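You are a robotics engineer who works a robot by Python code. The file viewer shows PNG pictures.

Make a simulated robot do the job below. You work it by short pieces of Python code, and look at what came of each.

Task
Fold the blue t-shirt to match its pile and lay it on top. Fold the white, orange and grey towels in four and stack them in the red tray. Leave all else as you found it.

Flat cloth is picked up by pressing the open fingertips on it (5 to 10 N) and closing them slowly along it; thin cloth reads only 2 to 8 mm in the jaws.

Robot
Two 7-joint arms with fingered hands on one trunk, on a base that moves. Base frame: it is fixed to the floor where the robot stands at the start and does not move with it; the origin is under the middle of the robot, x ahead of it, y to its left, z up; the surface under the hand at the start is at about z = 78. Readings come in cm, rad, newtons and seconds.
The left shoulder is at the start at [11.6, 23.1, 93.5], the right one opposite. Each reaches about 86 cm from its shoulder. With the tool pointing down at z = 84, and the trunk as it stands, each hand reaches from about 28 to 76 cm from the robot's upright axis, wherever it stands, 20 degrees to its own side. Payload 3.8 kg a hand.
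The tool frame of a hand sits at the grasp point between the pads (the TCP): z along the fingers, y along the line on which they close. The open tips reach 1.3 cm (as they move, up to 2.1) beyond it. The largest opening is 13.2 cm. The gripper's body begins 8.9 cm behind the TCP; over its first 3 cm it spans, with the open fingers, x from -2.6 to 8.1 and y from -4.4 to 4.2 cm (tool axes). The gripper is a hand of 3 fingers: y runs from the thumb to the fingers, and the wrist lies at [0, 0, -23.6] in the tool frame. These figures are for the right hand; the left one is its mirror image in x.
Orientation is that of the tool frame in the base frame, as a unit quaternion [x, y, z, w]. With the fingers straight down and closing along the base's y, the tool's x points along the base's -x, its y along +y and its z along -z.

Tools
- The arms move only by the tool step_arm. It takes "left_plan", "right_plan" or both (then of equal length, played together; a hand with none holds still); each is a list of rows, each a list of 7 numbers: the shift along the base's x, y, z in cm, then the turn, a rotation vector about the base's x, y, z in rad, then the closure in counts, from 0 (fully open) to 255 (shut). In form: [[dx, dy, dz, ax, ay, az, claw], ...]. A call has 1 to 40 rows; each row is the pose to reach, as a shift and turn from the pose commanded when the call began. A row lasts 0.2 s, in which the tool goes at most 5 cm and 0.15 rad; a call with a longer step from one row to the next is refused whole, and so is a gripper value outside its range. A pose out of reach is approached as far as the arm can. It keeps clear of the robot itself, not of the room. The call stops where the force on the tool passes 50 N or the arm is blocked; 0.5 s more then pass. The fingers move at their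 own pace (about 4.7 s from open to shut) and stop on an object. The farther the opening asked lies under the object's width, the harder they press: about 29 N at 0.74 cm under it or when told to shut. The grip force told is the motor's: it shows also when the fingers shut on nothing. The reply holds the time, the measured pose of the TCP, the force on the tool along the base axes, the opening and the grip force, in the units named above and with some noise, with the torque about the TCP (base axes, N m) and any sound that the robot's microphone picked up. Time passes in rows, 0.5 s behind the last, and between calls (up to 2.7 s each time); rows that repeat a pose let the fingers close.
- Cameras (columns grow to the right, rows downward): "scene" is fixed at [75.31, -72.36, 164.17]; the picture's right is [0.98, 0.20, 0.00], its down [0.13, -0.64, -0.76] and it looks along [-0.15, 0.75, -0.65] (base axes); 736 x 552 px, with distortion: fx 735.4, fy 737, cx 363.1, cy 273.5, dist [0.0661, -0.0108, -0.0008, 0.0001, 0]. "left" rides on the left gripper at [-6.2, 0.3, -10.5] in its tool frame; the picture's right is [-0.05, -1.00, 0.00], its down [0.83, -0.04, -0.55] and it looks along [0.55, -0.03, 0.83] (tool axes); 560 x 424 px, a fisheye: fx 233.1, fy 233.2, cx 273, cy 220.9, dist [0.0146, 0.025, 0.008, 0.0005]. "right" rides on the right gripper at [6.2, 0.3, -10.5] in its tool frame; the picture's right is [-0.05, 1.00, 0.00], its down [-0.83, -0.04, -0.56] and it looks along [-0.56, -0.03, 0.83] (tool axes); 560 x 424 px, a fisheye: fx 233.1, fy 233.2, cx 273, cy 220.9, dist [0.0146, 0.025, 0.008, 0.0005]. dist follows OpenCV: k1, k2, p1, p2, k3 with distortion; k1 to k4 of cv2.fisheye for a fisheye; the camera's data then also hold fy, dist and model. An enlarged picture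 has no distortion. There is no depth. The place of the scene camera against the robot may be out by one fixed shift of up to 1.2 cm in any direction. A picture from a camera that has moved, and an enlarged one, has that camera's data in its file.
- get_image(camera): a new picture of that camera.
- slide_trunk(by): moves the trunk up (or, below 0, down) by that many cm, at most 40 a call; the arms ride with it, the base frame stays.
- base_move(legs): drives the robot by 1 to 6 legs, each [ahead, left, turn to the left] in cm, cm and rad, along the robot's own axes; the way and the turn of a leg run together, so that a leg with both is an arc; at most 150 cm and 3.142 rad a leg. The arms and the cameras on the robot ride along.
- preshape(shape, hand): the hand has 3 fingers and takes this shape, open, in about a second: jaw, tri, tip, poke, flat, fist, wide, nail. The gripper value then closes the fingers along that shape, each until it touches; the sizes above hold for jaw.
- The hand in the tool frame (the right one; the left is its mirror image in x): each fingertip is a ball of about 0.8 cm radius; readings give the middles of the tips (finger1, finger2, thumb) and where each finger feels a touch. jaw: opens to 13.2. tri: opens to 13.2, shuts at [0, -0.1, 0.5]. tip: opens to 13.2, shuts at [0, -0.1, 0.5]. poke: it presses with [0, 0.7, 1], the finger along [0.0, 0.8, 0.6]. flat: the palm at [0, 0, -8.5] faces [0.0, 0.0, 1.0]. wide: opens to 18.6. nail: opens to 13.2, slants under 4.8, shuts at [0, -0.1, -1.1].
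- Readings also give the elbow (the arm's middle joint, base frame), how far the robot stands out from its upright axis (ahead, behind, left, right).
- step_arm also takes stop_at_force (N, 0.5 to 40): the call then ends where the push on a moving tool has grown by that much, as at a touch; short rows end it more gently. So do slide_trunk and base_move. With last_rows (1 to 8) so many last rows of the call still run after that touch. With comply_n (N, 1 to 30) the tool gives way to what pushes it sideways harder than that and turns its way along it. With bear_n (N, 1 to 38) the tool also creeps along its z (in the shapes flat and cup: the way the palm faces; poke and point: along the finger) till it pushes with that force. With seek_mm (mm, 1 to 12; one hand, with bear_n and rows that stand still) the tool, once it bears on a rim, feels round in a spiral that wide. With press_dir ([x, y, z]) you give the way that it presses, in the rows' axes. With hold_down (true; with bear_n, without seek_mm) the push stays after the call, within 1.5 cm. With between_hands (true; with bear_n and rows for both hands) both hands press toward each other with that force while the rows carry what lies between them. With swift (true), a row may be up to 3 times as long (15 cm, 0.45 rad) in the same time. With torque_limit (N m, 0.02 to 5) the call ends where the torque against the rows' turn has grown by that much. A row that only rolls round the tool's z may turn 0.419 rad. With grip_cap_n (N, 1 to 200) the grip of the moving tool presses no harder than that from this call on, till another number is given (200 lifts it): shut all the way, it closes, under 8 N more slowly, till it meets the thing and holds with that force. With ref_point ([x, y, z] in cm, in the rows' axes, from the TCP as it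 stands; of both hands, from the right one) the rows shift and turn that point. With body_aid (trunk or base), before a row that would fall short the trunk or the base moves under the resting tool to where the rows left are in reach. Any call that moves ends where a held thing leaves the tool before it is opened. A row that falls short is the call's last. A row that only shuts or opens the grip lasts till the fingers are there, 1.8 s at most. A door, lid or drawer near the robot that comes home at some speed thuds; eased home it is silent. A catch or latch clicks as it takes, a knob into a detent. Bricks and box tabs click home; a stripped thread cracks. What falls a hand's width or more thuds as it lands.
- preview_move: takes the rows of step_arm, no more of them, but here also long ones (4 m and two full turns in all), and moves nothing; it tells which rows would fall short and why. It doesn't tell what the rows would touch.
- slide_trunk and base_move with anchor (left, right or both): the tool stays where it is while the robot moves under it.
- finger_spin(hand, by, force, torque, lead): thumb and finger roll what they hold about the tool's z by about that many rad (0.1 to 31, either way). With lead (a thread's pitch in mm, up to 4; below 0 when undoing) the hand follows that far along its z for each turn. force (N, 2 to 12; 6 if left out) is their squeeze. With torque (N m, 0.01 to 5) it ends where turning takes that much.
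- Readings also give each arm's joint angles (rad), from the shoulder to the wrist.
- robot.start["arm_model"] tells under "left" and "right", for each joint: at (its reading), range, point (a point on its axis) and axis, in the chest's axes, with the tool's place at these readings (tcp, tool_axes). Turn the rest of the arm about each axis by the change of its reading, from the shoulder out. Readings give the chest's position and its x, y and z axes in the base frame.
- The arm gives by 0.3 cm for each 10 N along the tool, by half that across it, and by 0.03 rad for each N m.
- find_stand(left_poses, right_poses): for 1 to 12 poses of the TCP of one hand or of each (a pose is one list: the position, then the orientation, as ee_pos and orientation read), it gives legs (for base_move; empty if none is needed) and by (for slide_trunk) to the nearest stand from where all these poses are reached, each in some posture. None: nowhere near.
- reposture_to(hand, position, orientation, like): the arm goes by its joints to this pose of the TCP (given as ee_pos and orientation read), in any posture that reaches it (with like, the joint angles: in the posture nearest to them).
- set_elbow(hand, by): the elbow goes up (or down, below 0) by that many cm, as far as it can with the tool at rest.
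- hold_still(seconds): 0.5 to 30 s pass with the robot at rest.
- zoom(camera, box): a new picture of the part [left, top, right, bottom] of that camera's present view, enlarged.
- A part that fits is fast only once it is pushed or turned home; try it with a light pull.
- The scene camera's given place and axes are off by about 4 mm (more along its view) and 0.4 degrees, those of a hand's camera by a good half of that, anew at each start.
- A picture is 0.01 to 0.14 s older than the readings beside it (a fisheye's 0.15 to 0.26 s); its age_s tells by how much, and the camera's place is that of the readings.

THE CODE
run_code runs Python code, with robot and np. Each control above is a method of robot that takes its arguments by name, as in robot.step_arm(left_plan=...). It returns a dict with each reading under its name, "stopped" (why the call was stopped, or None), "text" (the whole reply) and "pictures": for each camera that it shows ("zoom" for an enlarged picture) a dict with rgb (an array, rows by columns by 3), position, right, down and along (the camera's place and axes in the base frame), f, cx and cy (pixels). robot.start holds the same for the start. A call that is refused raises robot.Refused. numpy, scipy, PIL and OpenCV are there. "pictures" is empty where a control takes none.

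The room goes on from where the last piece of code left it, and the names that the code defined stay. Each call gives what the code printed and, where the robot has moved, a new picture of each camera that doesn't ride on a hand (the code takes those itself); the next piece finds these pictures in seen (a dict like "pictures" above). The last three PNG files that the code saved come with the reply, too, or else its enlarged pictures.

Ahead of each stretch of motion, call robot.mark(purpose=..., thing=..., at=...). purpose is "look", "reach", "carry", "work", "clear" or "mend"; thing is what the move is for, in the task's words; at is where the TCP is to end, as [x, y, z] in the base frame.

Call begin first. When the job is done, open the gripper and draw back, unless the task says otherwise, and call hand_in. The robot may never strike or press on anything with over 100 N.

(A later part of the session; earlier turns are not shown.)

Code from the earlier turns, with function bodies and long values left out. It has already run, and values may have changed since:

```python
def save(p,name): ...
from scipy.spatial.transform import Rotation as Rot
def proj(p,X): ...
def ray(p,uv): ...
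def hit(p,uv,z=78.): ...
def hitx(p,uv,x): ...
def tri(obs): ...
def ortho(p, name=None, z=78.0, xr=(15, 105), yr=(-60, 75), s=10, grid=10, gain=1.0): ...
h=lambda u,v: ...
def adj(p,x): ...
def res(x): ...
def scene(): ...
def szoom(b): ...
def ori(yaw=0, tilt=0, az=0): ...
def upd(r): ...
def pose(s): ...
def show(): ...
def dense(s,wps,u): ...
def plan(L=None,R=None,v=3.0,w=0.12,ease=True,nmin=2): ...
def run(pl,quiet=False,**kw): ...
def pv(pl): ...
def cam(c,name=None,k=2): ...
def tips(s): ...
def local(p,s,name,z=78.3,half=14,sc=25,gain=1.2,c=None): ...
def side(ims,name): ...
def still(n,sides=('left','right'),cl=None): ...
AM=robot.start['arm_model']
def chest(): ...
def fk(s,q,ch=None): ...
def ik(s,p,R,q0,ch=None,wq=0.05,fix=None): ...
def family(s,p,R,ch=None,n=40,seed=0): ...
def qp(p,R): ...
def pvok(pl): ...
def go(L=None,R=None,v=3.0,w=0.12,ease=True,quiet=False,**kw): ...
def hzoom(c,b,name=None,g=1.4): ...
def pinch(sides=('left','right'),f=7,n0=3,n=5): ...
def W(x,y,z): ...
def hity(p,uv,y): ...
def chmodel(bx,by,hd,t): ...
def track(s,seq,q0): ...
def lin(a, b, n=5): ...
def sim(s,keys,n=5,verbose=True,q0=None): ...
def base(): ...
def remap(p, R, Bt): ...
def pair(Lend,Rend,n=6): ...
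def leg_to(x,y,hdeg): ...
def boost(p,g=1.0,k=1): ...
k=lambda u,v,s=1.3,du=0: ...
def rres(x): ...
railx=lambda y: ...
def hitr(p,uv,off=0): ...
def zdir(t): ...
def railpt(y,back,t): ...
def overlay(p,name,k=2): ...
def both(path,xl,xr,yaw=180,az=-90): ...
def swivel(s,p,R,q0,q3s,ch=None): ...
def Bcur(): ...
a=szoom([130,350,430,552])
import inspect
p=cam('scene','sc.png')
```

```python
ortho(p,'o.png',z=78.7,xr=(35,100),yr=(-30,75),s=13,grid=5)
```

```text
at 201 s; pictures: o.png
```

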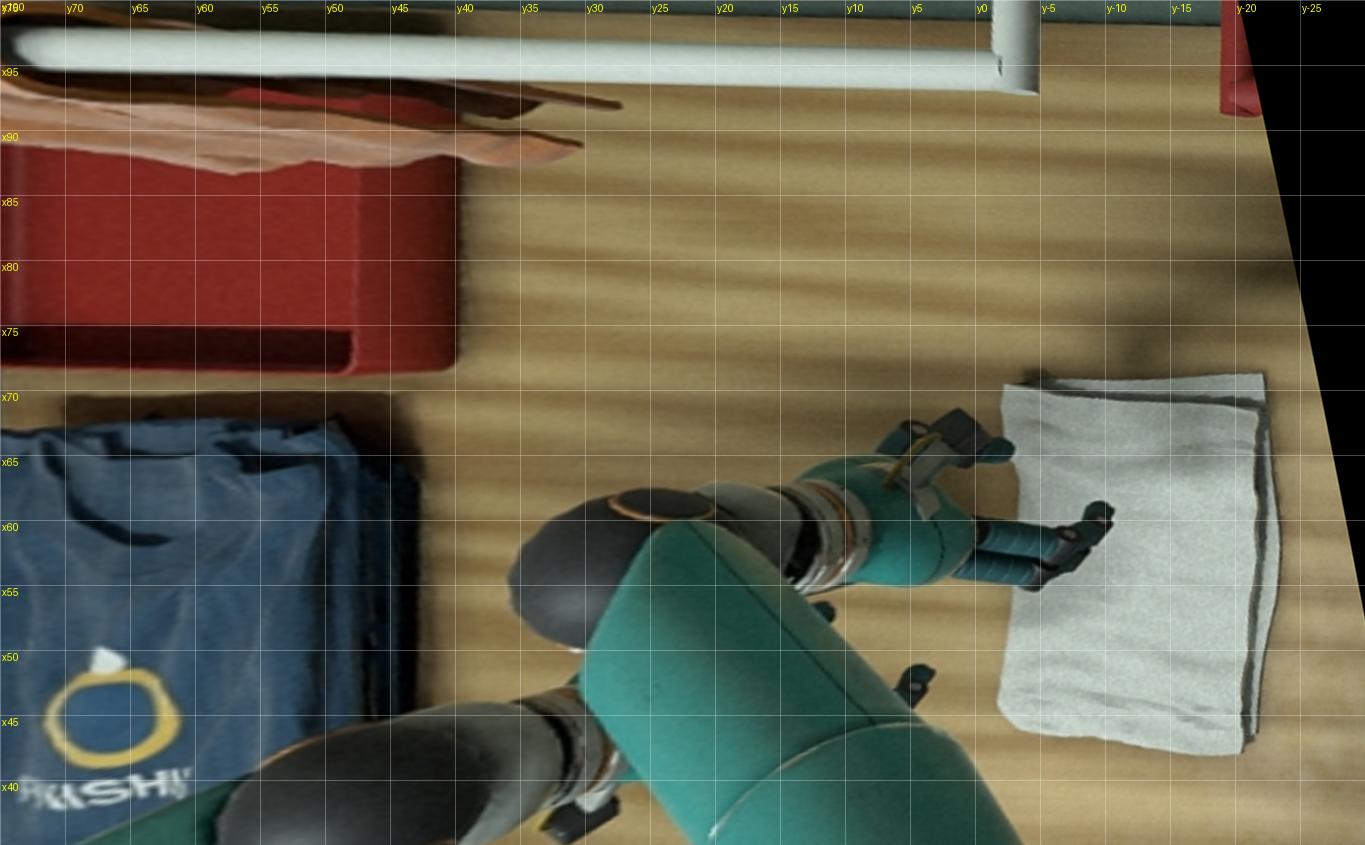

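```python
print(AM['left']['range']); print(AM['right']['range'])
B0=Bcur()
def trayseq(s,B,tl=(15,25,30),yc=56.3,dy=6.5):
    sg=1 if s=='left' else -1
    p0=(57.1,-6.3,79.7) if s=='left' else (56.4,-19.2,79.7)
    ks=[(pose(s)[0],pose(s)[1],B0),(p0,ori(90),B0),((p0[0],p0[1],95),ori(90),B0),
        ((66,32+sg*dy,98),ori(90,5),B),((76,yc+sg*dy,97),ori(90,tl[0]),B),((80,yc+sg*dy,89),ori(90,tl[1]),B),((88,yc+sg*dy,81.5),ori(90,tl[2]),B),((91,yc+sg*dy,81.5),ori(90,tl[2]+3),B)]
    return ks
for B in [(14.5,33,17,22),(14.5,36,15,22),(14.5,33,17,14),(12,33,17,8)]:
    print('B',B)
    for s in('left','right'):
        sim(s,trayseq(s,B,tl=(25,30,35)))
```

```text
63, 2.56563], [0.03491, 2.51327], [-2.86234, 2.86234], [-2.00713, 2.00713], [-3.00197, 3.00197]]
B (14.5, 33, 17, 22)
  left [57.1 -6.3 79.7] (8.18, -6.91, 14.55312799632291, 22) q [ 2.09  0.15 -1.99  1.13 -1.07  1.    0.98] err 0.0 elbow [ 40.49  13.65 118.21] ymax 18
  left [57.1 -6.3 95. ] (8.18, -6.91, 14.55312799632291, 22) q [ 2.33  0.3  -1.85  1.22 -0.94  1.21  0.95] err 0.0 elbow [ 38.6   15.52 127.39] ymax 16
  left [66.  38.5 98. ] (14.5, 33, 17, 22) q [ 2.36  0.37 -1.86  1.24 -0.99  1.2   0.88] err 0.0 elbow [ 43.21  58.71 129.08] ymax 59
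  left [76.  62.8 97. ] (14.5, 33, 17, 22) q [ 2.21  0.81 -1.99  1.32 -1.26  0.84  0.59] err 0.0 elbow [ 39.38  73.15 127.31] ymax 73
  left [80.  62.8 89. ] (14.5, 33, 17, 22) q [ 2.06  0.68 -2.03  1.16 -1.36  0.64  0.64] err 0.0 elbow [ 42.23  71.31 121.68] ymax 73
  left [88.  62.8 81.5] (14.5, 33, 17, 22) q [ 1.72  0.22 -1.7   0.19 -1.22  0.69  0.01] err 0.3 elbow [ 45.09  60.21 107.63] ymax 70
  left [91.  62.8 81.5] (14.5, 33, 17, 22) q [ 1.7   0.22 -1.61  0.19 -1.33  0.61  0.03] err 2.2 elbow [ 45.01  60.09 107.23] ymax 60
  right [ 56.4 -19.2  79.7] (8.18, -6.91, 14.55312799632291, 22) q [ 1.93  1.2  -2.02  1.98 -1.57  0.92  1.38] err 0.0 elbow [ 48.89 -41.89 121.32] ymax -38
  right [ 56.4 -19.2  95. ] (8.18, -6.91, 14.55312799632291, 22) q [ 2.21  1.37 -1.9   2.05 -1.29  1.23  1.25] err 0.0 elbow [ 44.75 -45.16 127.85] ymax -43
  right [66.  25.5 98. ] (14.5, 33, 17, 22) q [ 2.26  1.3  -1.88  1.97 -1.3   1.25  1.32] err 0.0 elbow [ 53.33  -1.4  129.18] ymax -1
  right [76.  49.8 97. ] (14.5, 33, 17, 22) q [ 2.22  0.53 -1.85  1.25 -1.5   1.18  1.48] err 0.0 elbow [ 56.29  22.61 126.2 ] ymax 23
  right [80.  49.8 89. ] (14.5, 33, 17, 22) q [ 2.09  0.44 -1.94  1.12 -1.65  1.03  1.53] err 0.0 elbow [ 56.99  24.51 120.85] ymax 25
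  right [88.  49.8 81.5] (14.5, 33, 17, 22) q [ 1.82  0.17 -1.93  0.46 -1.64  0.89  1.2 ] err 0.0 elbow [ 54.43  29.52 109.96] ymax 30
  right [91.  49.8 81.5] (14.5, 33, 17, 22) q [ 1.74  0.08 -1.63  0.19 -1.89  0.86  1.03] err 1.0 elbow [ 52.48  31.37 107.28] ymax 32
B (14.5, 36, 15, 22)
  left [57.1 -6.3 79.7] (8.18, -6.91, 14.55312799632291, 22) q [ 2.09  0.15 -1.99  1.13 -1.07  1.    0.98] err 0.0 elbow [ 40.49  13.65 118.21] ymax 18
  left [57.1 -6.3 95. ] (8.18, -6.91, 14.55312799632291, 22) q [ 2.33  0.3  -1.85  1.22 -0.94  1.21  0.95] err 0.0 elbow [ 38.6   15.52 127.39] ymax 16
  left [66.  38.5 98. ] (14.5, 36, 15, 22) q [ 2.37  0.34 -1.86  1.22 -0.98  1.2   0.92] err 0.0 elbow [ 44.12  59.62 129.02] ymax 60
  left [76.  62.8 97. ] (14.5, 36, 15, 22) q [ 2.25  0.81 -2.02  1.38 -1.29  0.82  0.7 ] err 0.0 elbow [ 40.51  74.95 128.26] ymax 75
  left [80.  62.8 89. ] (14.5, 36, 15, 22) q [ 2.09  0.68 -2.07  1.23 -1.41  0.62  0.77] err 0.0 elbow [ 43.42  73.03 122.79] ymax 75
  left [88.  62.8 81.5] (14.5, 36, 15, 22) q [ 1.78  0.34 -1.88  0.49 -1.26  0.61  0.31] err 0.0 elbow [ 46.12  65.59 110.08] ymax 72
  left [91.  62.8 81.5] (14.5, 36, 15, 22) q [ 1.71  0.2  -1.62  0.19 -1.36  0.62  0.1 ] err 1.3 elbow [ 45.95  61.64 107.23] ymax 64
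  right [ 56.4 -19.2  79.7] (8.18, -6.91, 14.55312799632291, 22) q [ 1.93  1.2  -2.02  1.98 -1.57  0.92  1.38] err 0.0 elbow [ 48.89 -41.89 121.32] ymax -38
  right [ 56.4 -19.2  95. ] (8.18, -6.91, 14.55312799632291, 22) q [ 2.21  1.37 -1.9   2.05 -1.29  1.23  1.25] err 0.0 elbow [ 44.75 -45.16 127.85] ymax -43
  right [66.  25.5 98. ] (14.5, 36, 15, 22) q [ 2.26  1.34 -1.88  1.97 -1.31  1.26  1.25] err 0.0 elbow [ 51.63  -0.73 128.95] ymax -1
  right [76.  49.8 97. ] (14.5, 36, 15, 22) q [ 2.23  0.57 -1.85  1.32 -1.52  1.16  1.48] err 0.0 elbow [ 56.12  22.8  126.65] ymax 23
  right [80.  49.8 89. ] (14.5, 36, 15, 22) q [ 2.09  0.48 -1.93  1.2  -1.68  1.02  1.54] err 0.0 elbow [ 57.01  24.75 121.4 ] ymax 25
  right [88.  49.8 81.5] (14.5, 36, 15, 22) q [ 1.85  0.26 -1.94  0.63 -1.69  0.87  1.28] err 0.0 elbow [ 55.58  29.18 111.52] ymax 29
  right [91.  49.8 81.5] (14.5, 36, 15, 22) q [ 1.75  0.08 -1.77  0.19 -1.73  0.83  0.99] err 0.2 elbow [ 52.47  32.94 107.27] ymax 33
B (14.5, 33, 17, 14)
  left [57.1 -6.3 79.7] (8.18, -6.91, 14.55312799632291, 22) q [ 2.09  0.15 -1.99  1.13 -1.07  1.    0.98] err 0.0 elbow [ 40.49  13.65 118.21] ymax 18
  left [57.1 -6.3 95. ] (8.18, -6.91, 14.55312799632291, 22) q [ 2.33  0.3  -1.85  1.22 -0.94  1.21  0.95] err 0.0 elbow [ 38.6   15.52 127.39] ymax 16
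  left [66.  38.5 98. ] (14.5, 33, 17, 14) q [ 2.58  0.46 -1.79  1.25 -0.95  1.35  0.89] err 0.0 elbow [ 43.22  59.86 124.58] ymax 60
  left [76.  62.8 97. ] (14.5, 33, 17, 14) q [ 2.45  0.92 -1.91  1.37 -1.25  1.01  0.59] err 0.0 elbow [ 38.88  74.77 122.37] ymax 75
  left [80.  62.8 89. ] (14.5, 33, 17, 14) q [ 2.31  0.83 -1.96  1.31 -1.39  0.79  0.67] err 0.0 elbow [ 41.72  73.8  118.06] ymax 75
  left [88.  62.8 81.5] (14.5, 33, 17, 14) q [ 2.07  0.57 -1.89  0.82 -1.35  0.67  0.45] err 0.0 elbow [ 46.23  68.48 109.02] ymax 73
  left [91.  62.8 81.5] (14.5, 33, 17, 14) q [ 2.    0.44 -1.81  0.54 -1.28  0.68  0.27] err 0.0 elbow [ 47.22  65.22 106.02] ymax 68
  right [ 56.4 -19.2  79.7] (8.18, -6.91, 14.55312799632291, 22) q [ 1.93  1.2  -2.02  1.98 -1.57  0.92  1.38] err 0.0 elbow [ 48.89 -41.89 121.32] ymax -38
  right [ 56.4 -19.2  95. ] (8.18, -6.91, 14.55312799632291, 22) q [ 2.21  1.37 -1.9   2.05 -1.29  1.23  1.25] err 0.0 elbow [ 44.75 -45.16 127.85] ymax -43
  right [66.  25.5 98. ] (14.5, 33, 17, 14) q [ 2.5   1.4  -1.76  1.97 -1.19  1.47  1.31] err 0.0 elbow [ 53.41  -2.48 122.48] ymax -2
  right [76.  49.8 97. ] (14.5, 33, 17, 14) q [ 2.45  0.63 -1.78  1.3  -1.44  1.32  1.44] err 0.0 elbow [ 57.13  21.45 121.88] ymax 21
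  right [80.  49.8 89. ] (14.5, 33, 17, 14) q [ 2.33  0.57 -1.87  1.27 -1.61  1.17  1.52] err 0.0 elbow [ 58.56  22.67 117.59] ymax 23
  right [88.  49.8 81.5] (14.5, 33, 17, 14) q [ 2.14  0.43 -1.92  0.89 -1.7   1.    1.39] err 0.0 elbow [ 58.97  25.92 110.06] ymax 26
  right [91.  49.8 81.5] (14.5, 33, 17, 14) q [ 2.09  0.37 -1.92  0.72 -1.71  0.96  1.3 ] err 0.0 elbow [ 58.45  27.3  108.16] ymax 27
B (12, 33, 17, 8)
  left [57.1 -6.3 79.7] (8.18, -6.91, 14.55312799632291, 22) q [ 2.09  0.15 -1.99  1.13 -1.07  1.    0.98] err 0.0 elbow [ 40.49  13.65 118.21] ymax 18
  left [57.1 -6.3 95. ] (8.18, -6.91, 14.55312799632291, 22) q [ 2.33  0.3  -1.85  1.22 -0.94  1.21  0.95] err 0.0 elbow [ 38.6   15.52 127.39] ymax 16
  left [66.  38.5 98. ] (12, 33, 17, 8) q [ 2.71  0.42 -1.74  1.04 -0.92  1.52  0.81] err 0.0 elbow [ 41.69  58.38 119.33] ymax 58
  left [76.  62.8 97. ] (12, 33, 17, 8) q [ 2.58  0.9  -1.84  1.21 -1.2   1.17  0.5 ] err 0.0 elbow [ 38.17  73.69 117.27] ymax 74
  left [80.  62.8 89. ] (12, 33, 17, 8) q [ 2.45  0.84 -1.89  1.21 -1.32  0.93  0.57] err 0.0 elbow [ 40.5   73.45 113.34] ymax 74
  left [88.  62.8 81.5] (12, 33, 17, 8) q [ 2.22  0.58 -1.83  0.74 -1.3   0.8   0.36] err 0.0 elbow [ 45.28  67.93 105.1 ] ymax 73
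  left [91.  62.8 81.5] (12, 33, 17, 8) q [ 2.16  0.42 -1.75  0.4  -1.24  0.81  0.16] err 0.0 elbow [ 46.59  63.51 101.89] ymax 67
  right [ 56.4 -19.2  79.7] (8.18, -6.91, 14.55312799632291, 22) q [ 1.93  1.2  -2.02  1.98 -1.57  0.92  1.38] err 0.0 elbow [ 48.89 -41.89 121.32] ymax -38
  right [ 56.4 -19.2  95. ] (8.18, -6.91, 14.55312799632291, 22) q [ 2.21  1.37 -1.9   2.05 -1.29  1.23  1.25] err 0.0 elbow [ 44.75 -45.16 127.85] ymax -43
  right [66.  25.5 98. ] (12, 33, 17, 8) q [ 2.65  1.4  -1.69  1.82 -1.14  1.64  1.24] err 0.0 elbow [ 52.11  -1.61 117.1 ] ymax -2
  right [76.  49.8 97. ] (12, 33, 17, 8) q [ 2.59  0.65 -1.73  1.17 -1.41  1.44  1.32] err 0.0 elbow [ 55.27  21.91 117.2 ] ymax 22
  right [80.  49.8 89. ] (12, 33, 17, 8) q [ 2.47  0.63 -1.81  1.2  -1.57  1.26  1.4 ] err 0.0 elbow [ 57.    22.33 113.37] ymax 22
  right [88.  49.8 81.5] (12, 33, 17, 8) q [ 2.29  0.5  -1.87  0.88 -1.66  1.08  1.28] err 0.0 elbow [ 57.87  25.56 106.57] ymax 26
  right [91.  49.8 81.5] (12, 33, 17, 8) q [ 2.25  0.43 -1.87  0.7  -1.67  1.04  1.19] err 0.0 elbow [ 57.45  27.17 104.78] ymax 27
at 201 s; pictures: none, as the robot has not moved
```

```python
print(np.array(AM['left']['range']).T)
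pl_=cam('left'); pr_=cam('right')
side([boost(pl_,1.3,1.5),boost(pr_,1.3,1.5)],'hands.png')
z=robot.zoom(camera='scene',box=[0,150,300,552])['pictures']['zoom']
boost(z,1.8,1.5).save('body.png')
```

```text
[[-1.15 -0.4  -2.57  0.03 -2.86 -2.01 -3.  ]
 [ 2.97  2.57  2.57  2.51  2.86  2.01  3.  ]]
at 201 s; pictures: hands.png, body.png
```

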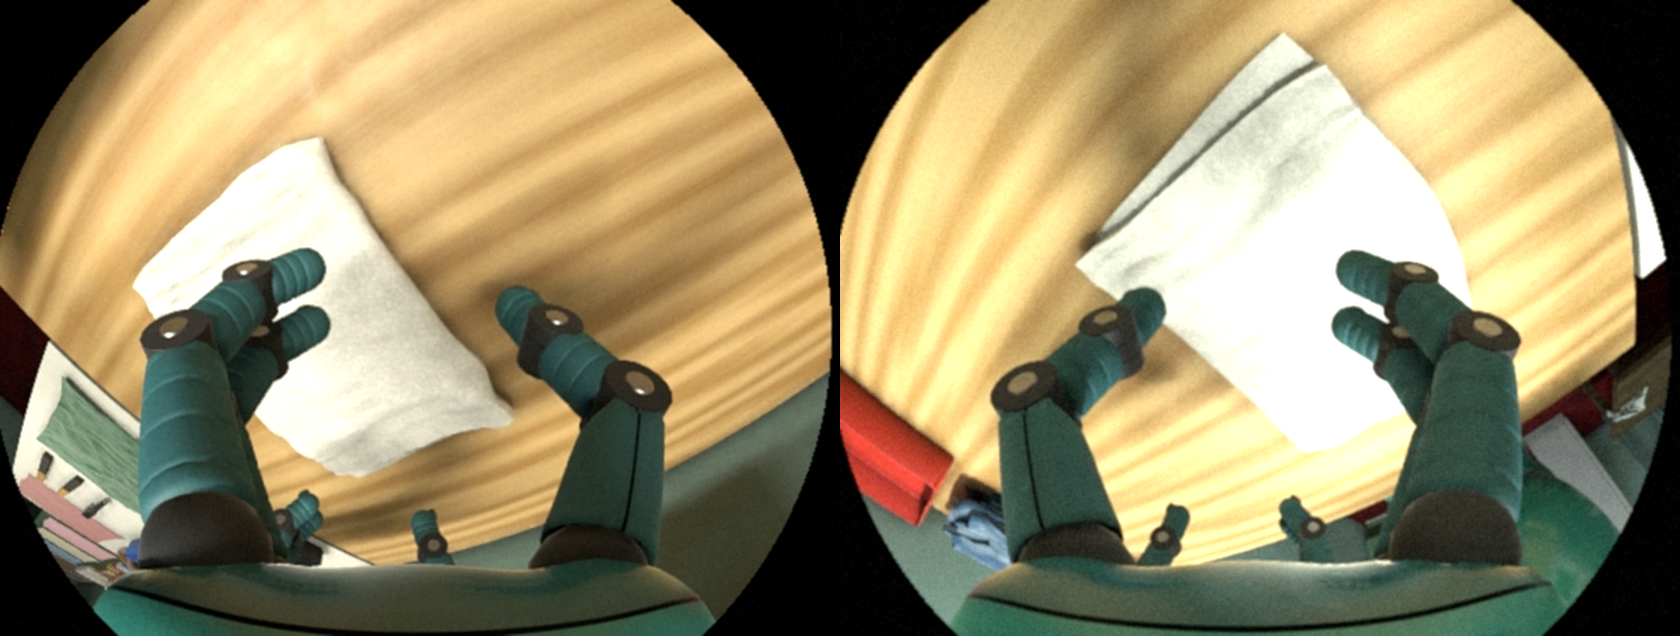

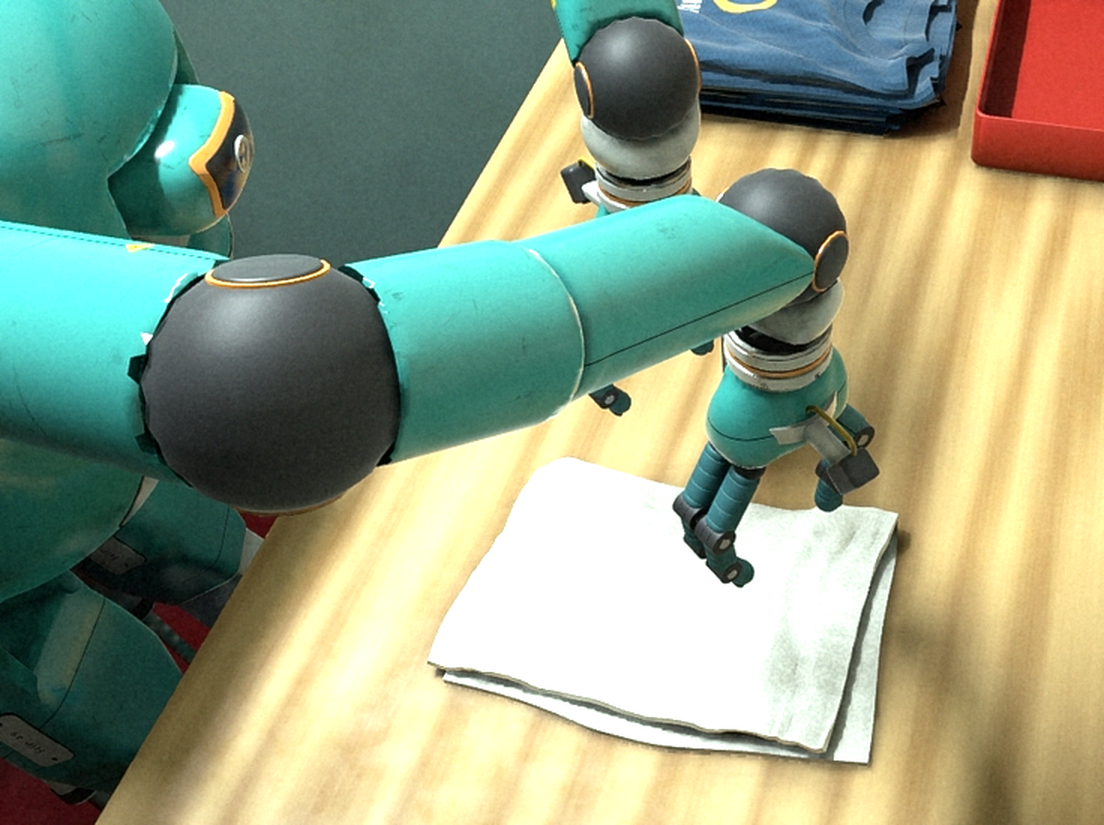

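```python
b_,hd_=base(); fw=np.array([np.cos(hd_),np.sin(hd_),0]); lf=np.array([-fw[1],fw[0],0]); o_=np.array([b_[0],b_[1],0])
def onsag(u,v,off=0):
    uu,vv=u/3.68,150+v/3.68
    P1=hit(p,uu,vv,0.) if True else None
    c0=np.array(p['position']); dd=P1-c0
    tt=(off-(c0-o_)@lf)/(dd@lf); X=c0+tt*dd
    return round(float((X-o_)@fw),1),round(float(X[2]),1)
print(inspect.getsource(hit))
for nm,u,v,off in [('chestcam',252,150,0),('chest',175,60,0),('belly',158,482,0),('belly2',125,522,0),('waist',232,240,0),('waistL',232,240,8),('Rthigh',150,630,-10),('Rthigh2',185,675,-10),('Lthigh',245,530,10)]:
    print(nm,onsag(u,v,off))
def trayseq2(s,B,yc=55,dy=6.45,tl=(10,22,35,38),az=15,xe=85.5):
    sg=1 if s=='left' else -1
    p0=(57.1,-6.3,79.7) if s=='left' else (56.4,-19.2,79.7); A=0 if s=='left' else az
    return [(pose(s)[0],pose(s)[1],B0),(p0,ori(90),B0),((p0[0],p0[1],95),ori(90),B0),
        ((68,32+sg*dy,98),ori(90,5),B),((75,yc+sg*dy,97),ori(90,tl[0],A),B),((79,yc+sg*dy,89),ori(90,tl[1],A),B),((xe,yc+sg*dy,81.7),ori(90,tl[2],A),B),((xe+3,yc+sg*dy,81.5),ori(90,tl[3],A),B)]
for B in [(15,28,17,22),(15,28,17,17),(15,25,19,15)]:
    print('B',B)
    for s in('left','right'):
        r_=sim(s,trayseq2(s,B),verbose=False); print('  ',s,[(round(a_,1),round(b__)) for a_,b__ in r_[2:]])
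```

```text
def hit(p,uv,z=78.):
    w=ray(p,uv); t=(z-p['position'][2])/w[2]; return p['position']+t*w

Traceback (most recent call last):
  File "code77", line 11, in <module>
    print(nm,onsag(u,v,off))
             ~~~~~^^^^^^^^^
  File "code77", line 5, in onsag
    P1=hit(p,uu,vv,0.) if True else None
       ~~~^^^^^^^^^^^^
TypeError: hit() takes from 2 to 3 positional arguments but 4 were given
at 201 s; pictures: none, as the robot has not moved
```

```python
def onsag(u,v,off=0):
    P1=hit(p,(u/3.68,150+v/3.68),0.)
    c0=np.array(p['position']); dd=P1-c0
    tt=(off-(c0-o_)@lf)/(dd@lf); X=c0+tt*dd
    return round(float((X-o_)@fw),1),round(float(X[2]),1)
for nm,u,v,off in [('chestcam',252,150,0),('chest',175,60,0),('belly',158,482,0),('belly2',125,522,0),('waist',232,240,0),('waistL',232,240,8),('Rthigh',150,630,-10),('Rthigh2',185,675,-10),('Lthigh',245,530,10)]:
    print(nm,onsag(u,v,off))
def trayseq2(s,B,yc=55,dy=6.45,tl=(10,22,35,38),az=15,xe=85.5):
    sg=1 if s=='left' else -1
    p0=(57.1,-6.3,79.7) if s=='left' else (56.4,-19.2,79.7); A=0 if s=='left' else az
    return [(pose(s)[0],pose(s)[1],B0),(p0,ori(90),B0),((p0[0],p0[1],95),ori(90),B0),
        ((68,32+sg*dy,98),ori(90,5),B),((75,yc+sg*dy,97),ori(90,tl[0],A),B),((79,yc+sg*dy,89),ori(90,tl[1],A),B),((xe,yc+sg*dy,81.7),ori(90,tl[2],A),B),((xe+3,yc+sg*dy,81.5),ori(90,tl[3],A),B)]
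for B in [(15,28,17,22),(15,28,17,17),(15,25,19,15)]:
    print('B',B)
    for s in('left','right'):
        r_=sim(s,trayseq2(s,B),verbose=False); print('  ',s,[(round(float(a_),1),round(b__)) for a_,b__ in r_[2:]])
```

```text
chestcam (15.4, 109.7)
chest (13.9, 113.3)
belly (8.1, 94.7)
belly2 (6.4, 92.8)
waist (13.8, 105.9)
waistL (10.3, 100.1)
Rthigh (11.0, 96.5)
Rthigh2 (11.6, 94.2)
Lthigh (6.0, 83.2)
B (15, 28, 17, 22)
   left [(0.0, 57), (0.0, 67), (0.0, 67), (0.0, 67), (0.0, 63)]
   right [(0.0, -2), (0.0, 22), (0.0, 21), (0.0, 23), (0.0, 24)]
B (15, 28, 17, 17)
   left [(0.0, 58), (0.0, 68), (0.0, 69), (0.0, 69), (0.0, 66)]
   right [(0.0, -2), (0.0, 21), (0.0, 21), (0.0, 21), (0.0, 22)]
B (15, 25, 19, 15)
   left [(0.0, 57), (0.0, 65), (0.0, 67), (0.0, 67), (0.0, 64)]
   right [(0.0, -3), (0.0, 21), (0.0, 21), (0.0, 20), (0.0, 21)]
at 201 s; pictures: none, as the robot has not moved
```

```python
robot.mark(purpose='reach',thing='white towel',at=[57.1,-6.3,79.7])
go(L=[((56.5,-5.6,84.5),ori(96)),((57.1,-6.3,80.9),ori(90))],R=[((57.5,-18.4,84.5),ori(96)),((56.5,-19.2,80.9),ori(90))],quiet=True)
r=go(L=[((57.1,-6.3,79.7),)],R=[((56.5,-19.2,79.7),)],v=0.5,ease=False,stop_at_force=5)
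pl_=cam('left'); pr_=cam('right')
side([local(pl_,'left',None,z=78.8,half=16,sc=22,gain=0.9),local(pr_,'right',None,z=78.8,half=16,sc=22,gain=0.9)],'hands.png')
```

```text
t 205.4 stopped stopped in row 3 (left hand): the force on the tool changed by as much as was asked; the commanded pose now lies on the row's line, as far along as the tool got base [8.18, -6.91, 0.254] chest [9.96, -6.74, 113.86] out [55.0, 28.0, 31.0, 52.0]
  left [57.11, -6.31, 79.97] z [-0.  0. -1.] y [-1.    0.01  0.  ] F [0.4, -0.2, 2.3] open 6.11 grip 0.2 
     elbow [40.6, 13.89, 118.11] q [2.094, 0.164, -1.965, 1.147, -1.089, 1.016, 0.976] tips [[-1.17, 3.91, 0.48], [1.23, 3.82, 0.53], [0.02, -3.98, 0.41]]
  right [56.46, -19.17, 79.91] z [-0.01  0.   -1.  ] y [-1.   -0.01  0.01] F [0.2, -0.8, 2.9] open 6.1 grip 0.1 
     elbow [49.1, -41.7, 121.81] q [1.967, 1.19, -2.056, 1.972, -1.541, 0.906, 1.358] tips [[1.26, 3.77, 0.62], [-1.18, 3.82, 0.43], [-0.04, -4.03, 0.38]]
at 205 s; pictures: scene, hands.png
```

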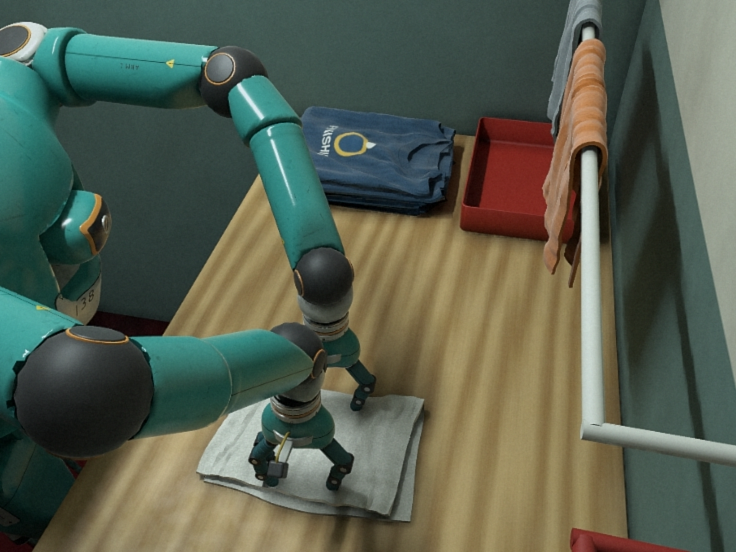

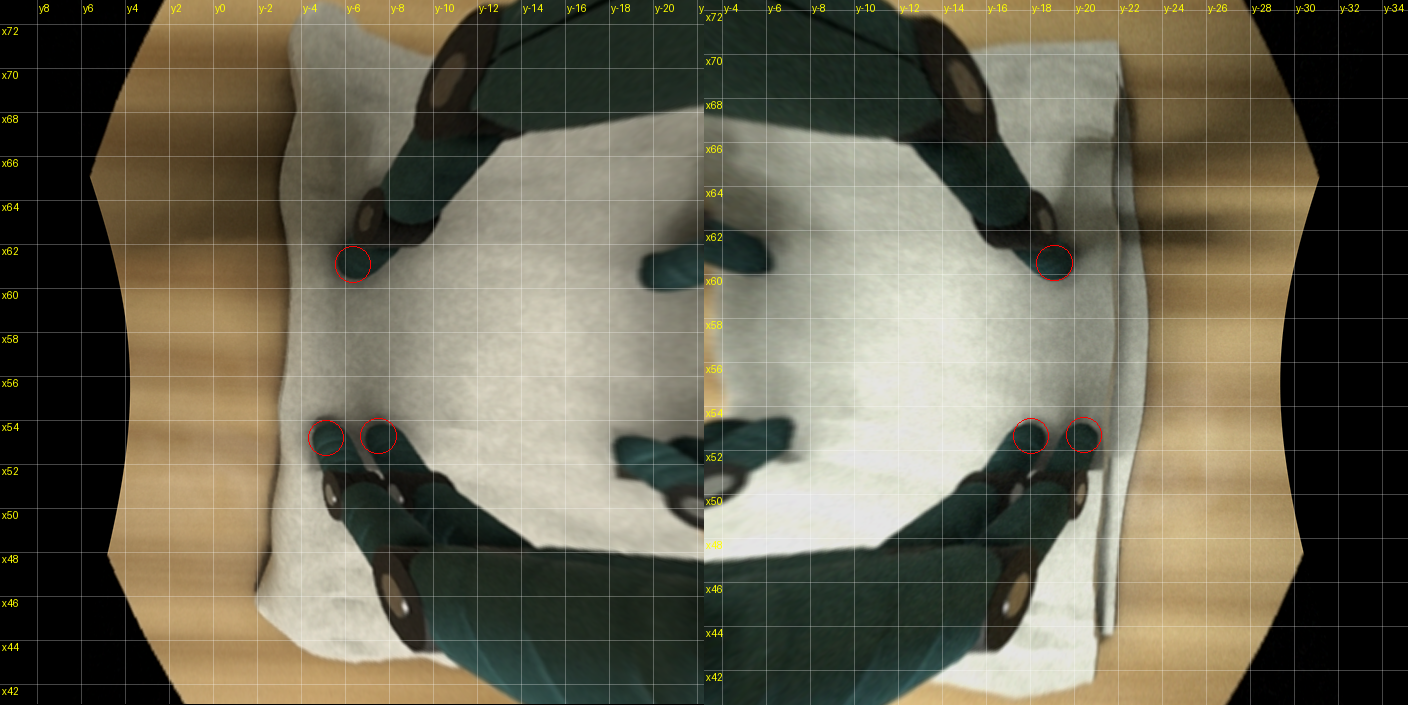

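```python
robot.mark(purpose='work',thing='white towel',at=[57.1,-6.3,79.8])
pinch(f=9,n0=2,n=5)
hzoom('right',[150,40,420,300],'hr.png',1.0)
szoom([170,350,450,540])
```

```text
t 210.8 stopped None base [8.18, -6.91, 0.254] chest [9.87, -6.74, 113.87] out [54.0, 28.0, 31.0, 52.0]
  left [57.11, -6.41, 79.7] z [ 0. -0. -1.] y [-1.    0.01 -0.  ] F [-1.1, -1.4, 8.8] open 1.27 grip 28.9 
     elbow [40.6, 13.8, 117.91] q [2.087, 0.159, -1.967, 1.141, -1.093, 1.011, 0.977] tips [[-1.16, 1.21, 0.4], [1.15, 1.1, 0.31], [0.0, -1.01, 0.17]]
  right [56.54, -19.12, 79.63] z [ 0.  0. -1.] y [-1.  0. -0.] F [0.5, -0.2, 8.8] open 1.27 grip 29.0 
     elbow [49.17, -41.5, 121.6] q [1.96, 1.183, -2.054, 1.967, -1.553, 0.902, 1.375] tips [[1.12, 0.77, 0.42], [-1.23, 1.07, 0.5], [0.07, -1.16, 0.17]]
at 211 s; pictures: scene, hr.png
```

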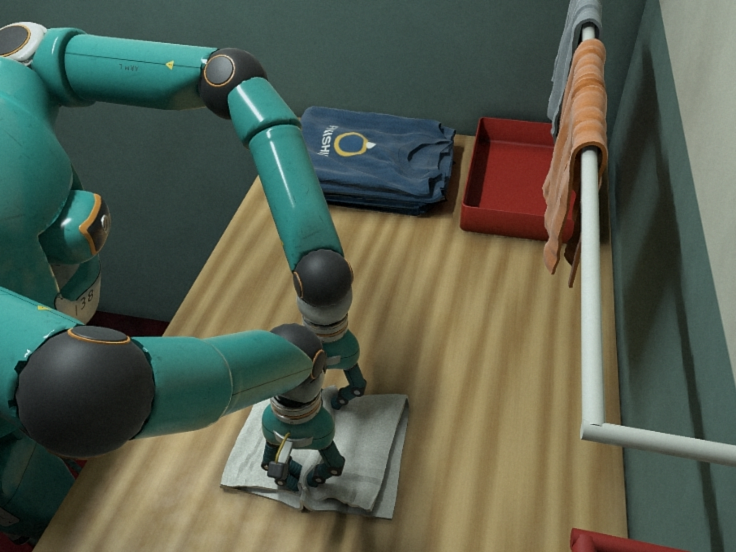

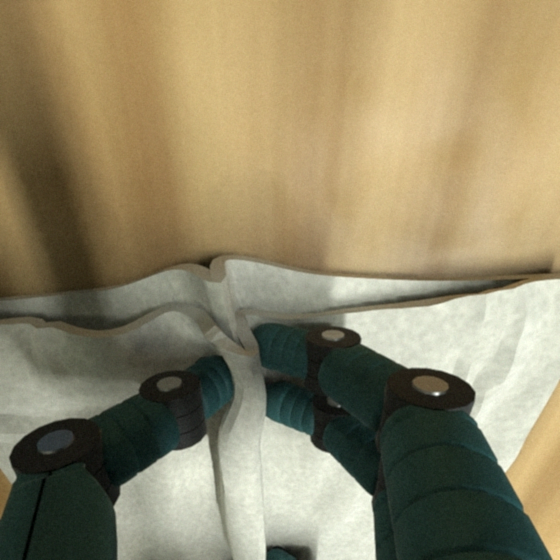

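```python
robot.mark(purpose='work',thing='white towel',at=[57.5,-6.3,97])
go(L=[((57.1,-6.35,84),),((57.6,-6.35,97),)],R=[((56.55,-19.15,84),),((57.4,-19.15,97),)],v=[1.5,2.5])
p=cam('scene','sc.png')
szoom([200,330,420,495])
hzoom('right',[130,20,430,320],'hr.png',1.0)
```

```text
t 213.5 stopped None base [8.18, -6.91, 0.254] chest [10.0, -6.78, 113.88] out [54.0, 28.0, 31.0, 54.0]
  left [57.61, -6.3, 96.59] z [ 0. -0. -1.] y [-1.  0. -0.] F [0.4, -1.7, -0.7] open 1.25 grip 29.0 
     elbow [38.58, 15.7, 127.39] q [2.328, 0.312, -1.808, 1.194, -0.963, 1.271, 0.935] tips [[-1.16, 1.21, 0.4], [1.15, 1.1, 0.31], [0.0, -1.01, 0.17]]
  right [57.41, -19.27, 96.66] z [ 0. -0. -1.] y [-1. -0. -0.] F [0.1, 1.7, 0.1] open 1.26 grip 28.7 
     elbow [44.59, -44.89, 128.72] q [2.276, 1.361, -1.929, 1.998, -1.239, 1.253, 1.208] tips [[1.12, 0.77, 0.42], [-1.23, 1.07, 0.5], [0.07, -1.16, 0.17]]
at 214 s; pictures: scene, sc.png, hr.png
```

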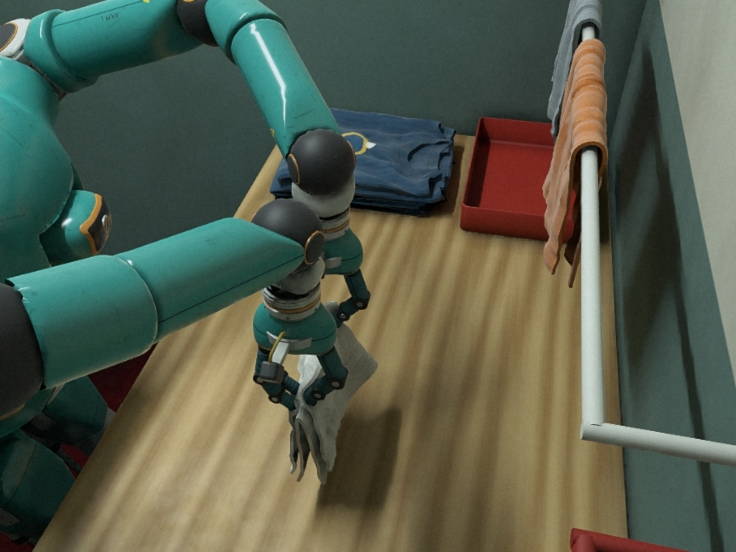

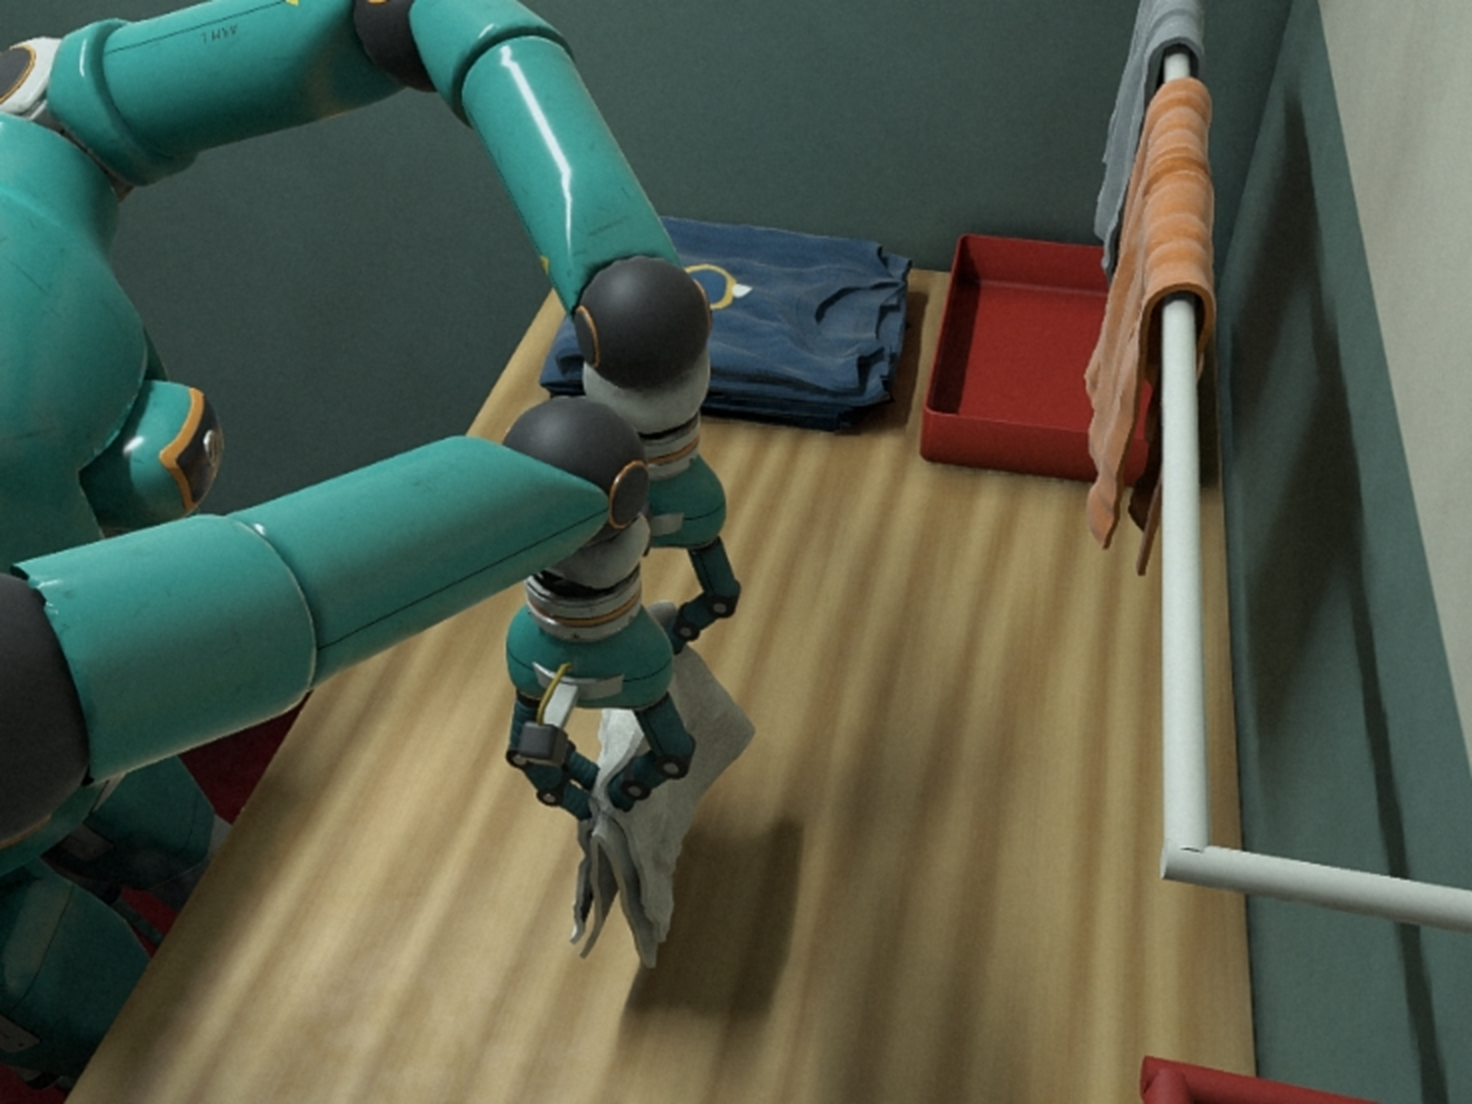

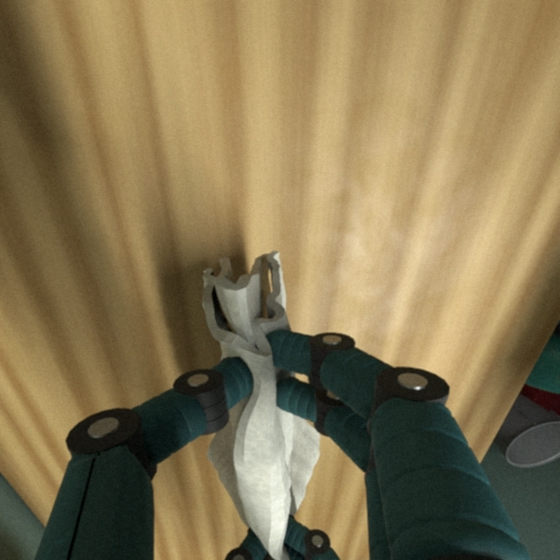

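```python
pl_=cam('left','l.png'); pr_=cam('right','r.png'); p=cam('scene')
for nm,uv,y in [('far-left',(755,735),-3),('far-right',(652,966),-22.3),('near-right1',(586,956),-22.3),('near-right2',(575,943),-21.3)]:
    print(nm,hity(p,h(*uv),y))
```

```text
far-left [63.54 -3.   84.95]
far-right [ 60.6  -22.3   84.18]
near-right1 [ 56.35 -22.3   84.02]
near-right2 [ 55.33 -21.3   83.67]
at 215 s; pictures: l.png, r.png
```

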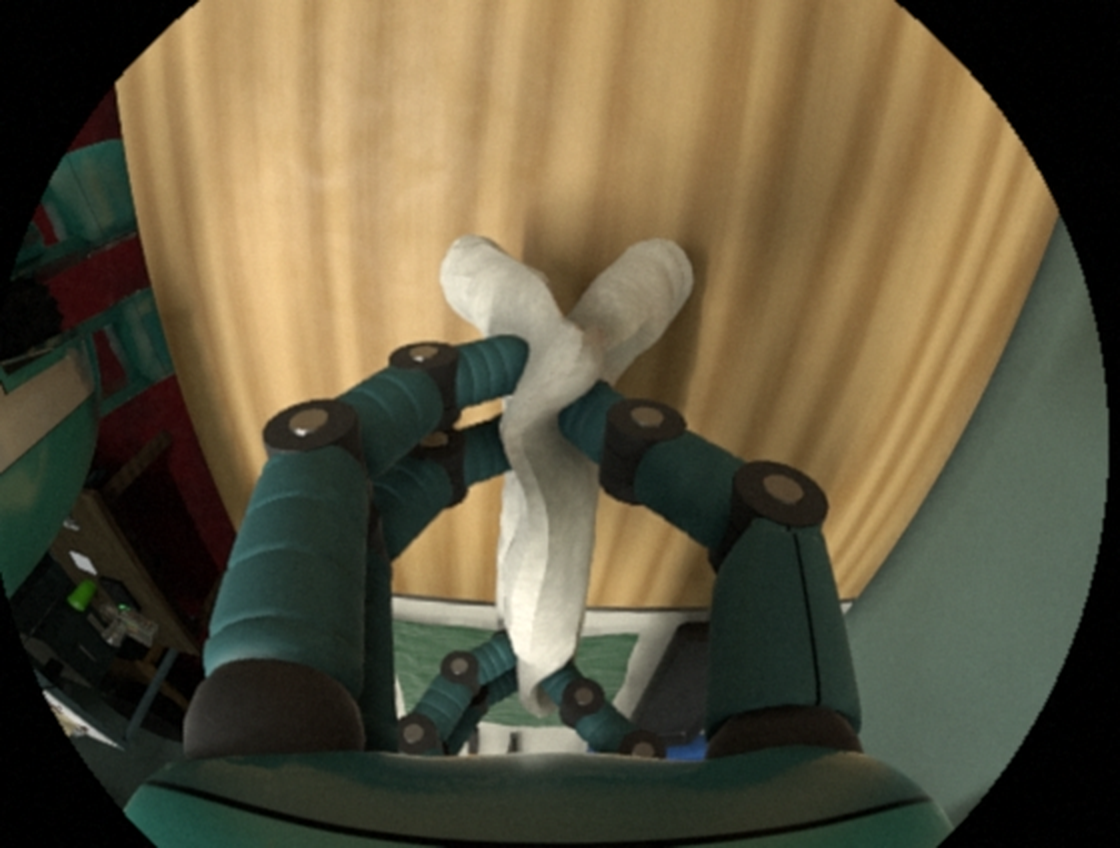

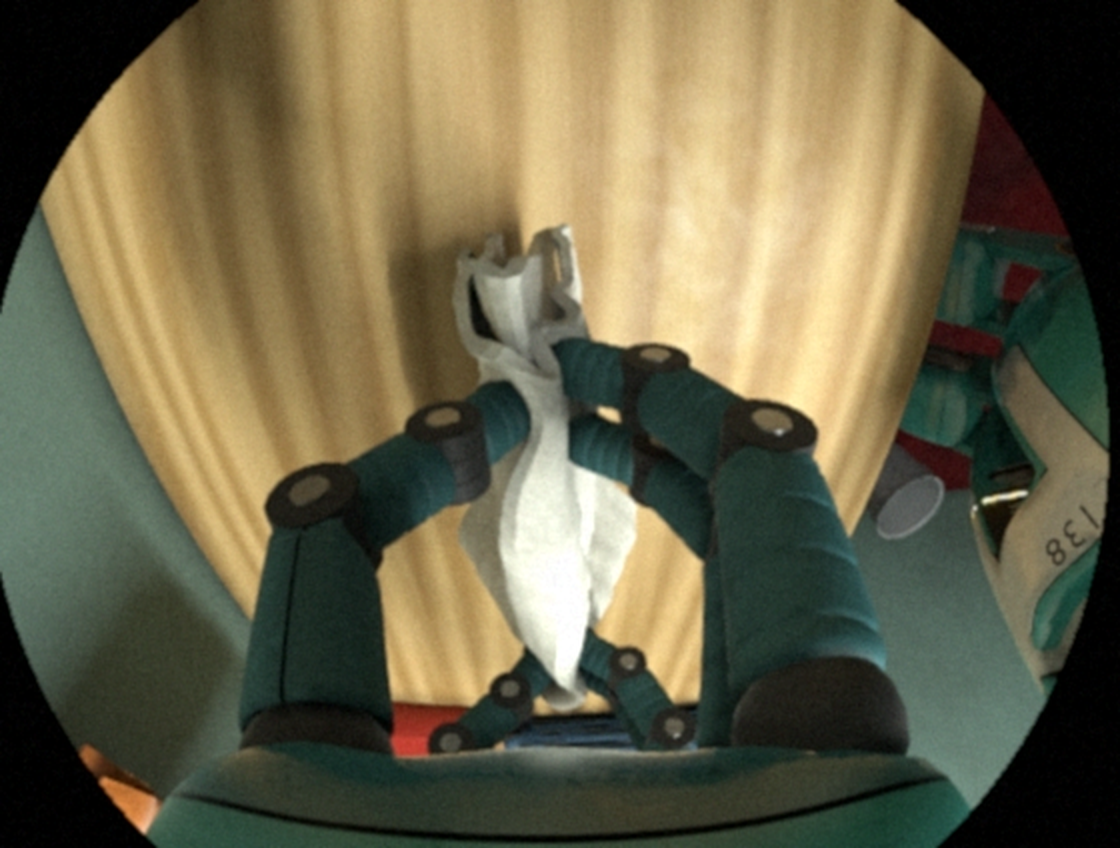

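```python
def traypath(dz=0,yc=55.3,dy=6.45,azr=12):
    P=[(72,100,14),(79,97,30),(86,93.2+dz,44),(90.3,91.8+dz,50),(89.3,89.5+dz,48),(86.5,87+dz,43),(83,85.3+dz,38),(80.8,84.6+dz,35)]
    return {s:[((x,yc+sg*dy,z),ori(90,t,0 if s=='left' else azr)) for x,z,t in P] for s,sg in(('left',1),('right',-1))}
B=(15,28,17,22); TP=traypath()
for s in('left','right'):
    pp,RR_=pose(s); b_,hd_=base(); Rz=Rot.from_euler('z',np.radians(B[2])-hd_)
    p1=Rz.apply(pp-[b_[0],b_[1],0])+[B[0],B[1],0]
    sim(s,[(p1,Rz*RR_,B)]+[(a_,r_,B) for a_,r_ in TP[s]])
```

```text
left [ 72.    61.75 100.  ] (15, 28, 17, 22) q [ 2.22  0.9  -1.9   1.27 -1.14  1.13  0.42] err 0.0 elbow [ 38.07  70.36 127.92] ymax 70
  left [79.   61.75 97.  ] (15, 28, 17, 22) q [ 2.13  0.85 -1.93  1.24 -1.33  0.78  0.52] err 0.0 elbow [ 39.51  69.97 125.31] ymax 70
  left [86.   61.75 93.2 ] (15, 28, 17, 22) q [ 2.01  0.72 -1.98  1.07 -1.53  0.47  0.66] err 0.0 elbow [ 42.2   67.72 120.67] ymax 70
  left [90.3  61.75 91.8 ] (15, 28, 17, 22) q [ 1.9   0.59 -1.92  0.81 -1.5   0.37  0.55] err 0.0 elbow [ 43.98  65.06 116.37] ymax 67
  left [89.3  61.75 89.5 ] (15, 28, 17, 22) q [ 1.89  0.59 -1.93  0.83 -1.51  0.37  0.57] err 0.0 elbow [ 43.91  65.26 115.72] ymax 65
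  left [86.5  61.75 87.  ] (15, 28, 17, 22) q [ 1.9   0.63 -1.97  0.94 -1.52  0.41  0.62] err 0.0 elbow [ 43.38  66.38 116.3 ] ymax 66
  left [83.   61.75 85.3 ] (15, 28, 17, 22) q [ 1.92  0.69 -2.01  1.08 -1.54  0.45  0.69] err 0.0 elbow [ 42.56  67.81 117.64] ymax 68
  left [80.8  61.75 84.6 ] (15, 28, 17, 22) q [ 1.94  0.73 -2.03  1.17 -1.55  0.48  0.72] err 0.0 elbow [ 42.01  68.63 118.49] ymax 69
  right [ 72.    48.85 100.  ] (15, 28, 17, 22) q [ 2.27  0.45 -1.8   1.09 -1.22  1.26  1.33] err 0.0 elbow [ 55.41  20.17 127.12] ymax 20
  right [79.   48.85 97.  ] (15, 28, 17, 22) q [ 2.24  0.45 -1.93  1.13 -1.48  1.01  1.48] err 0.0 elbow [ 55.97  20.05 125.77] ymax 20
  right [86.   48.85 93.2 ] (15, 28, 17, 22) q [ 2.14  0.38 -2.07  1.03 -1.77  0.8   1.68] err 0.0 elbow [ 56.42  21.45 121.87] ymax 21
  right [90.3  48.85 91.8 ] (15, 28, 17, 22) q [ 2.06  0.31 -2.11  0.84 -1.86  0.72  1.69] err 0.0 elbow [ 56.36  22.66 118.32] ymax 23
  right [89.3  48.85 89.5 ] (15, 28, 17, 22) q [ 2.03  0.3  -2.11  0.84 -1.85  0.72  1.69] err 0.0 elbow [ 56.36  22.82 117.36] ymax 23
  right [86.5  48.85 87.  ] (15, 28, 17, 22) q [ 2.02  0.3  -2.09  0.9  -1.8   0.75  1.68] err 0.0 elbow [ 56.46  22.64 117.26] ymax 23
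  right [83.   48.85 85.3 ] (15, 28, 17, 22) q [ 2.04  0.32 -2.07  1.   -1.76  0.79  1.7 ] err 0.0 elbow [ 56.57  22.35 117.88] ymax 23
  right [80.8  48.85 84.6 ] (15, 28, 17, 22) q [ 2.05  0.33 -2.06  1.06 -1.73  0.81  1.7 ] err 0.0 elbow [ 56.61  22.19 118.34] ymax 22
at 215 s; pictures: none, as the robot has not moved
```

```python
def traypath(dz=0,yc=55.0,dy=6.45,azr=12):
    P=[(73,100,10),(79.5,97,25),(86,93.2+dz,41),(90.3,91.8+dz,48),(89.3,89.5+dz,46),(86.5,87+dz,41),(83,85.3+dz,36),(80.8,84.6+dz,33)]
    return {s:[((x,yc+sg*dy,z),ori(90,t,0 if s=='left' else azr)) for x,z,t in P] for s,sg in(('left',1),('right',-1))}
TP=traypath()
for B in [(15,24,19,22),(15,24,17,22),(14.5,25,19,22),(15,22,21,22)]:
  print(B)
  for s in('left','right'):
    pp,RR_=pose(s); b_,hd_=base(); Rz=Rot.from_euler('z',np.radians(B[2])-hd_)
    p1=Rz.apply(pp-[b_[0],b_[1],0])+[B[0],B[1],0]
    r_=sim(s,[(p1,Rz*RR_,B)]+[(a_,r_,B) for a_,r_ in TP[s]],verbose=False); print('  ',s,[(round(float(a_),1),round(b__)) for a_,b__ in r_])
```

```text
(15, 24, 19, 22)
   left [(0.0, 65), (0.0, 65), (0.0, 65), (0.0, 63), (0.0, 61), (0.0, 62), (0.0, 64), (0.0, 65)]
   right [(0.0, 22), (0.0, 21), (0.0, 21), (0.0, 23), (0.0, 23), (0.0, 23), (0.0, 22), (0.0, 22)]
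(15, 24, 17, 22)
   left [(0.0, 66), (0.0, 66), (0.0, 66), (0.0, 64), (0.0, 62), (0.0, 63), (0.0, 65), (0.0, 66)]
   right [(0.0, 22), (0.0, 22), (0.0, 22), (0.0, 23), (0.0, 23), (0.0, 23), (0.0, 23), (0.0, 22)]
(14.5, 25, 19, 22)
   left [(0.0, 65), (0.0, 65), (0.0, 65), (0.0, 63), (0.0, 60), (0.0, 62), (0.0, 64), (0.0, 65)]
   right [(0.0, 22), (0.0, 21), (0.0, 21), (0.0, 23), (0.0, 23), (0.0, 23), (0.0, 22), (0.0, 22)]
(15, 22, 21, 22)
   left [(0.0, 62), (0.0, 62), (0.0, 62), (0.2, 60), (0.2, 54), (0.0, 59), (0.0, 62), (0.0, 63)]
   right [(0.0, 22), (0.0, 21), (0.0, 21), (0.0, 22), (0.0, 23), (0.0, 22), (0.0, 22), (0.0, 22)]
at 215 s; pictures: none, as the robot has not moved
```

```python
robot.mark(purpose='carry',thing='white towel',at=[80.8,61.5,84.6])
upd(robot.base_move(legs=[leg_to(14.8,25,18)])); show()
```

```text
t 218.5 stopped None base [14.87, 24.88, 0.308] chest [16.29, 25.7, 113.9] out [54.0, 28.0, 31.0, 54.0]
  left [63.77, 28.73, 96.48] z [ 0. -0. -1.] y [-1.   -0.05  0.  ] F [0.3, -0.8, -0.6] open 1.25 grip 29.4 
     elbow [43.59, 49.61, 127.4] q [2.327, 0.312, -1.81, 1.197, -0.965, 1.269, 0.937] tips [[-1.16, 1.21, 0.4], [1.15, 1.1, 0.31], [0.0, -1.01, 0.17]]
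  right [64.23, 15.82, 96.58] z [-0.  0. -1.] y [-1.   -0.06  0.  ] F [-0.3, 1.1, -0.1] open 1.26 grip 28.7 
     elbow [52.91, -10.7, 128.7] q [2.272, 1.363, -1.929, 2.0, -1.236, 1.248, 1.206] tips [[1.12, 0.77, 0.42], [-1.23, 1.07, 0.5], [0.03, -1.11, 0.16]]
at 218 s; pictures: scene
```

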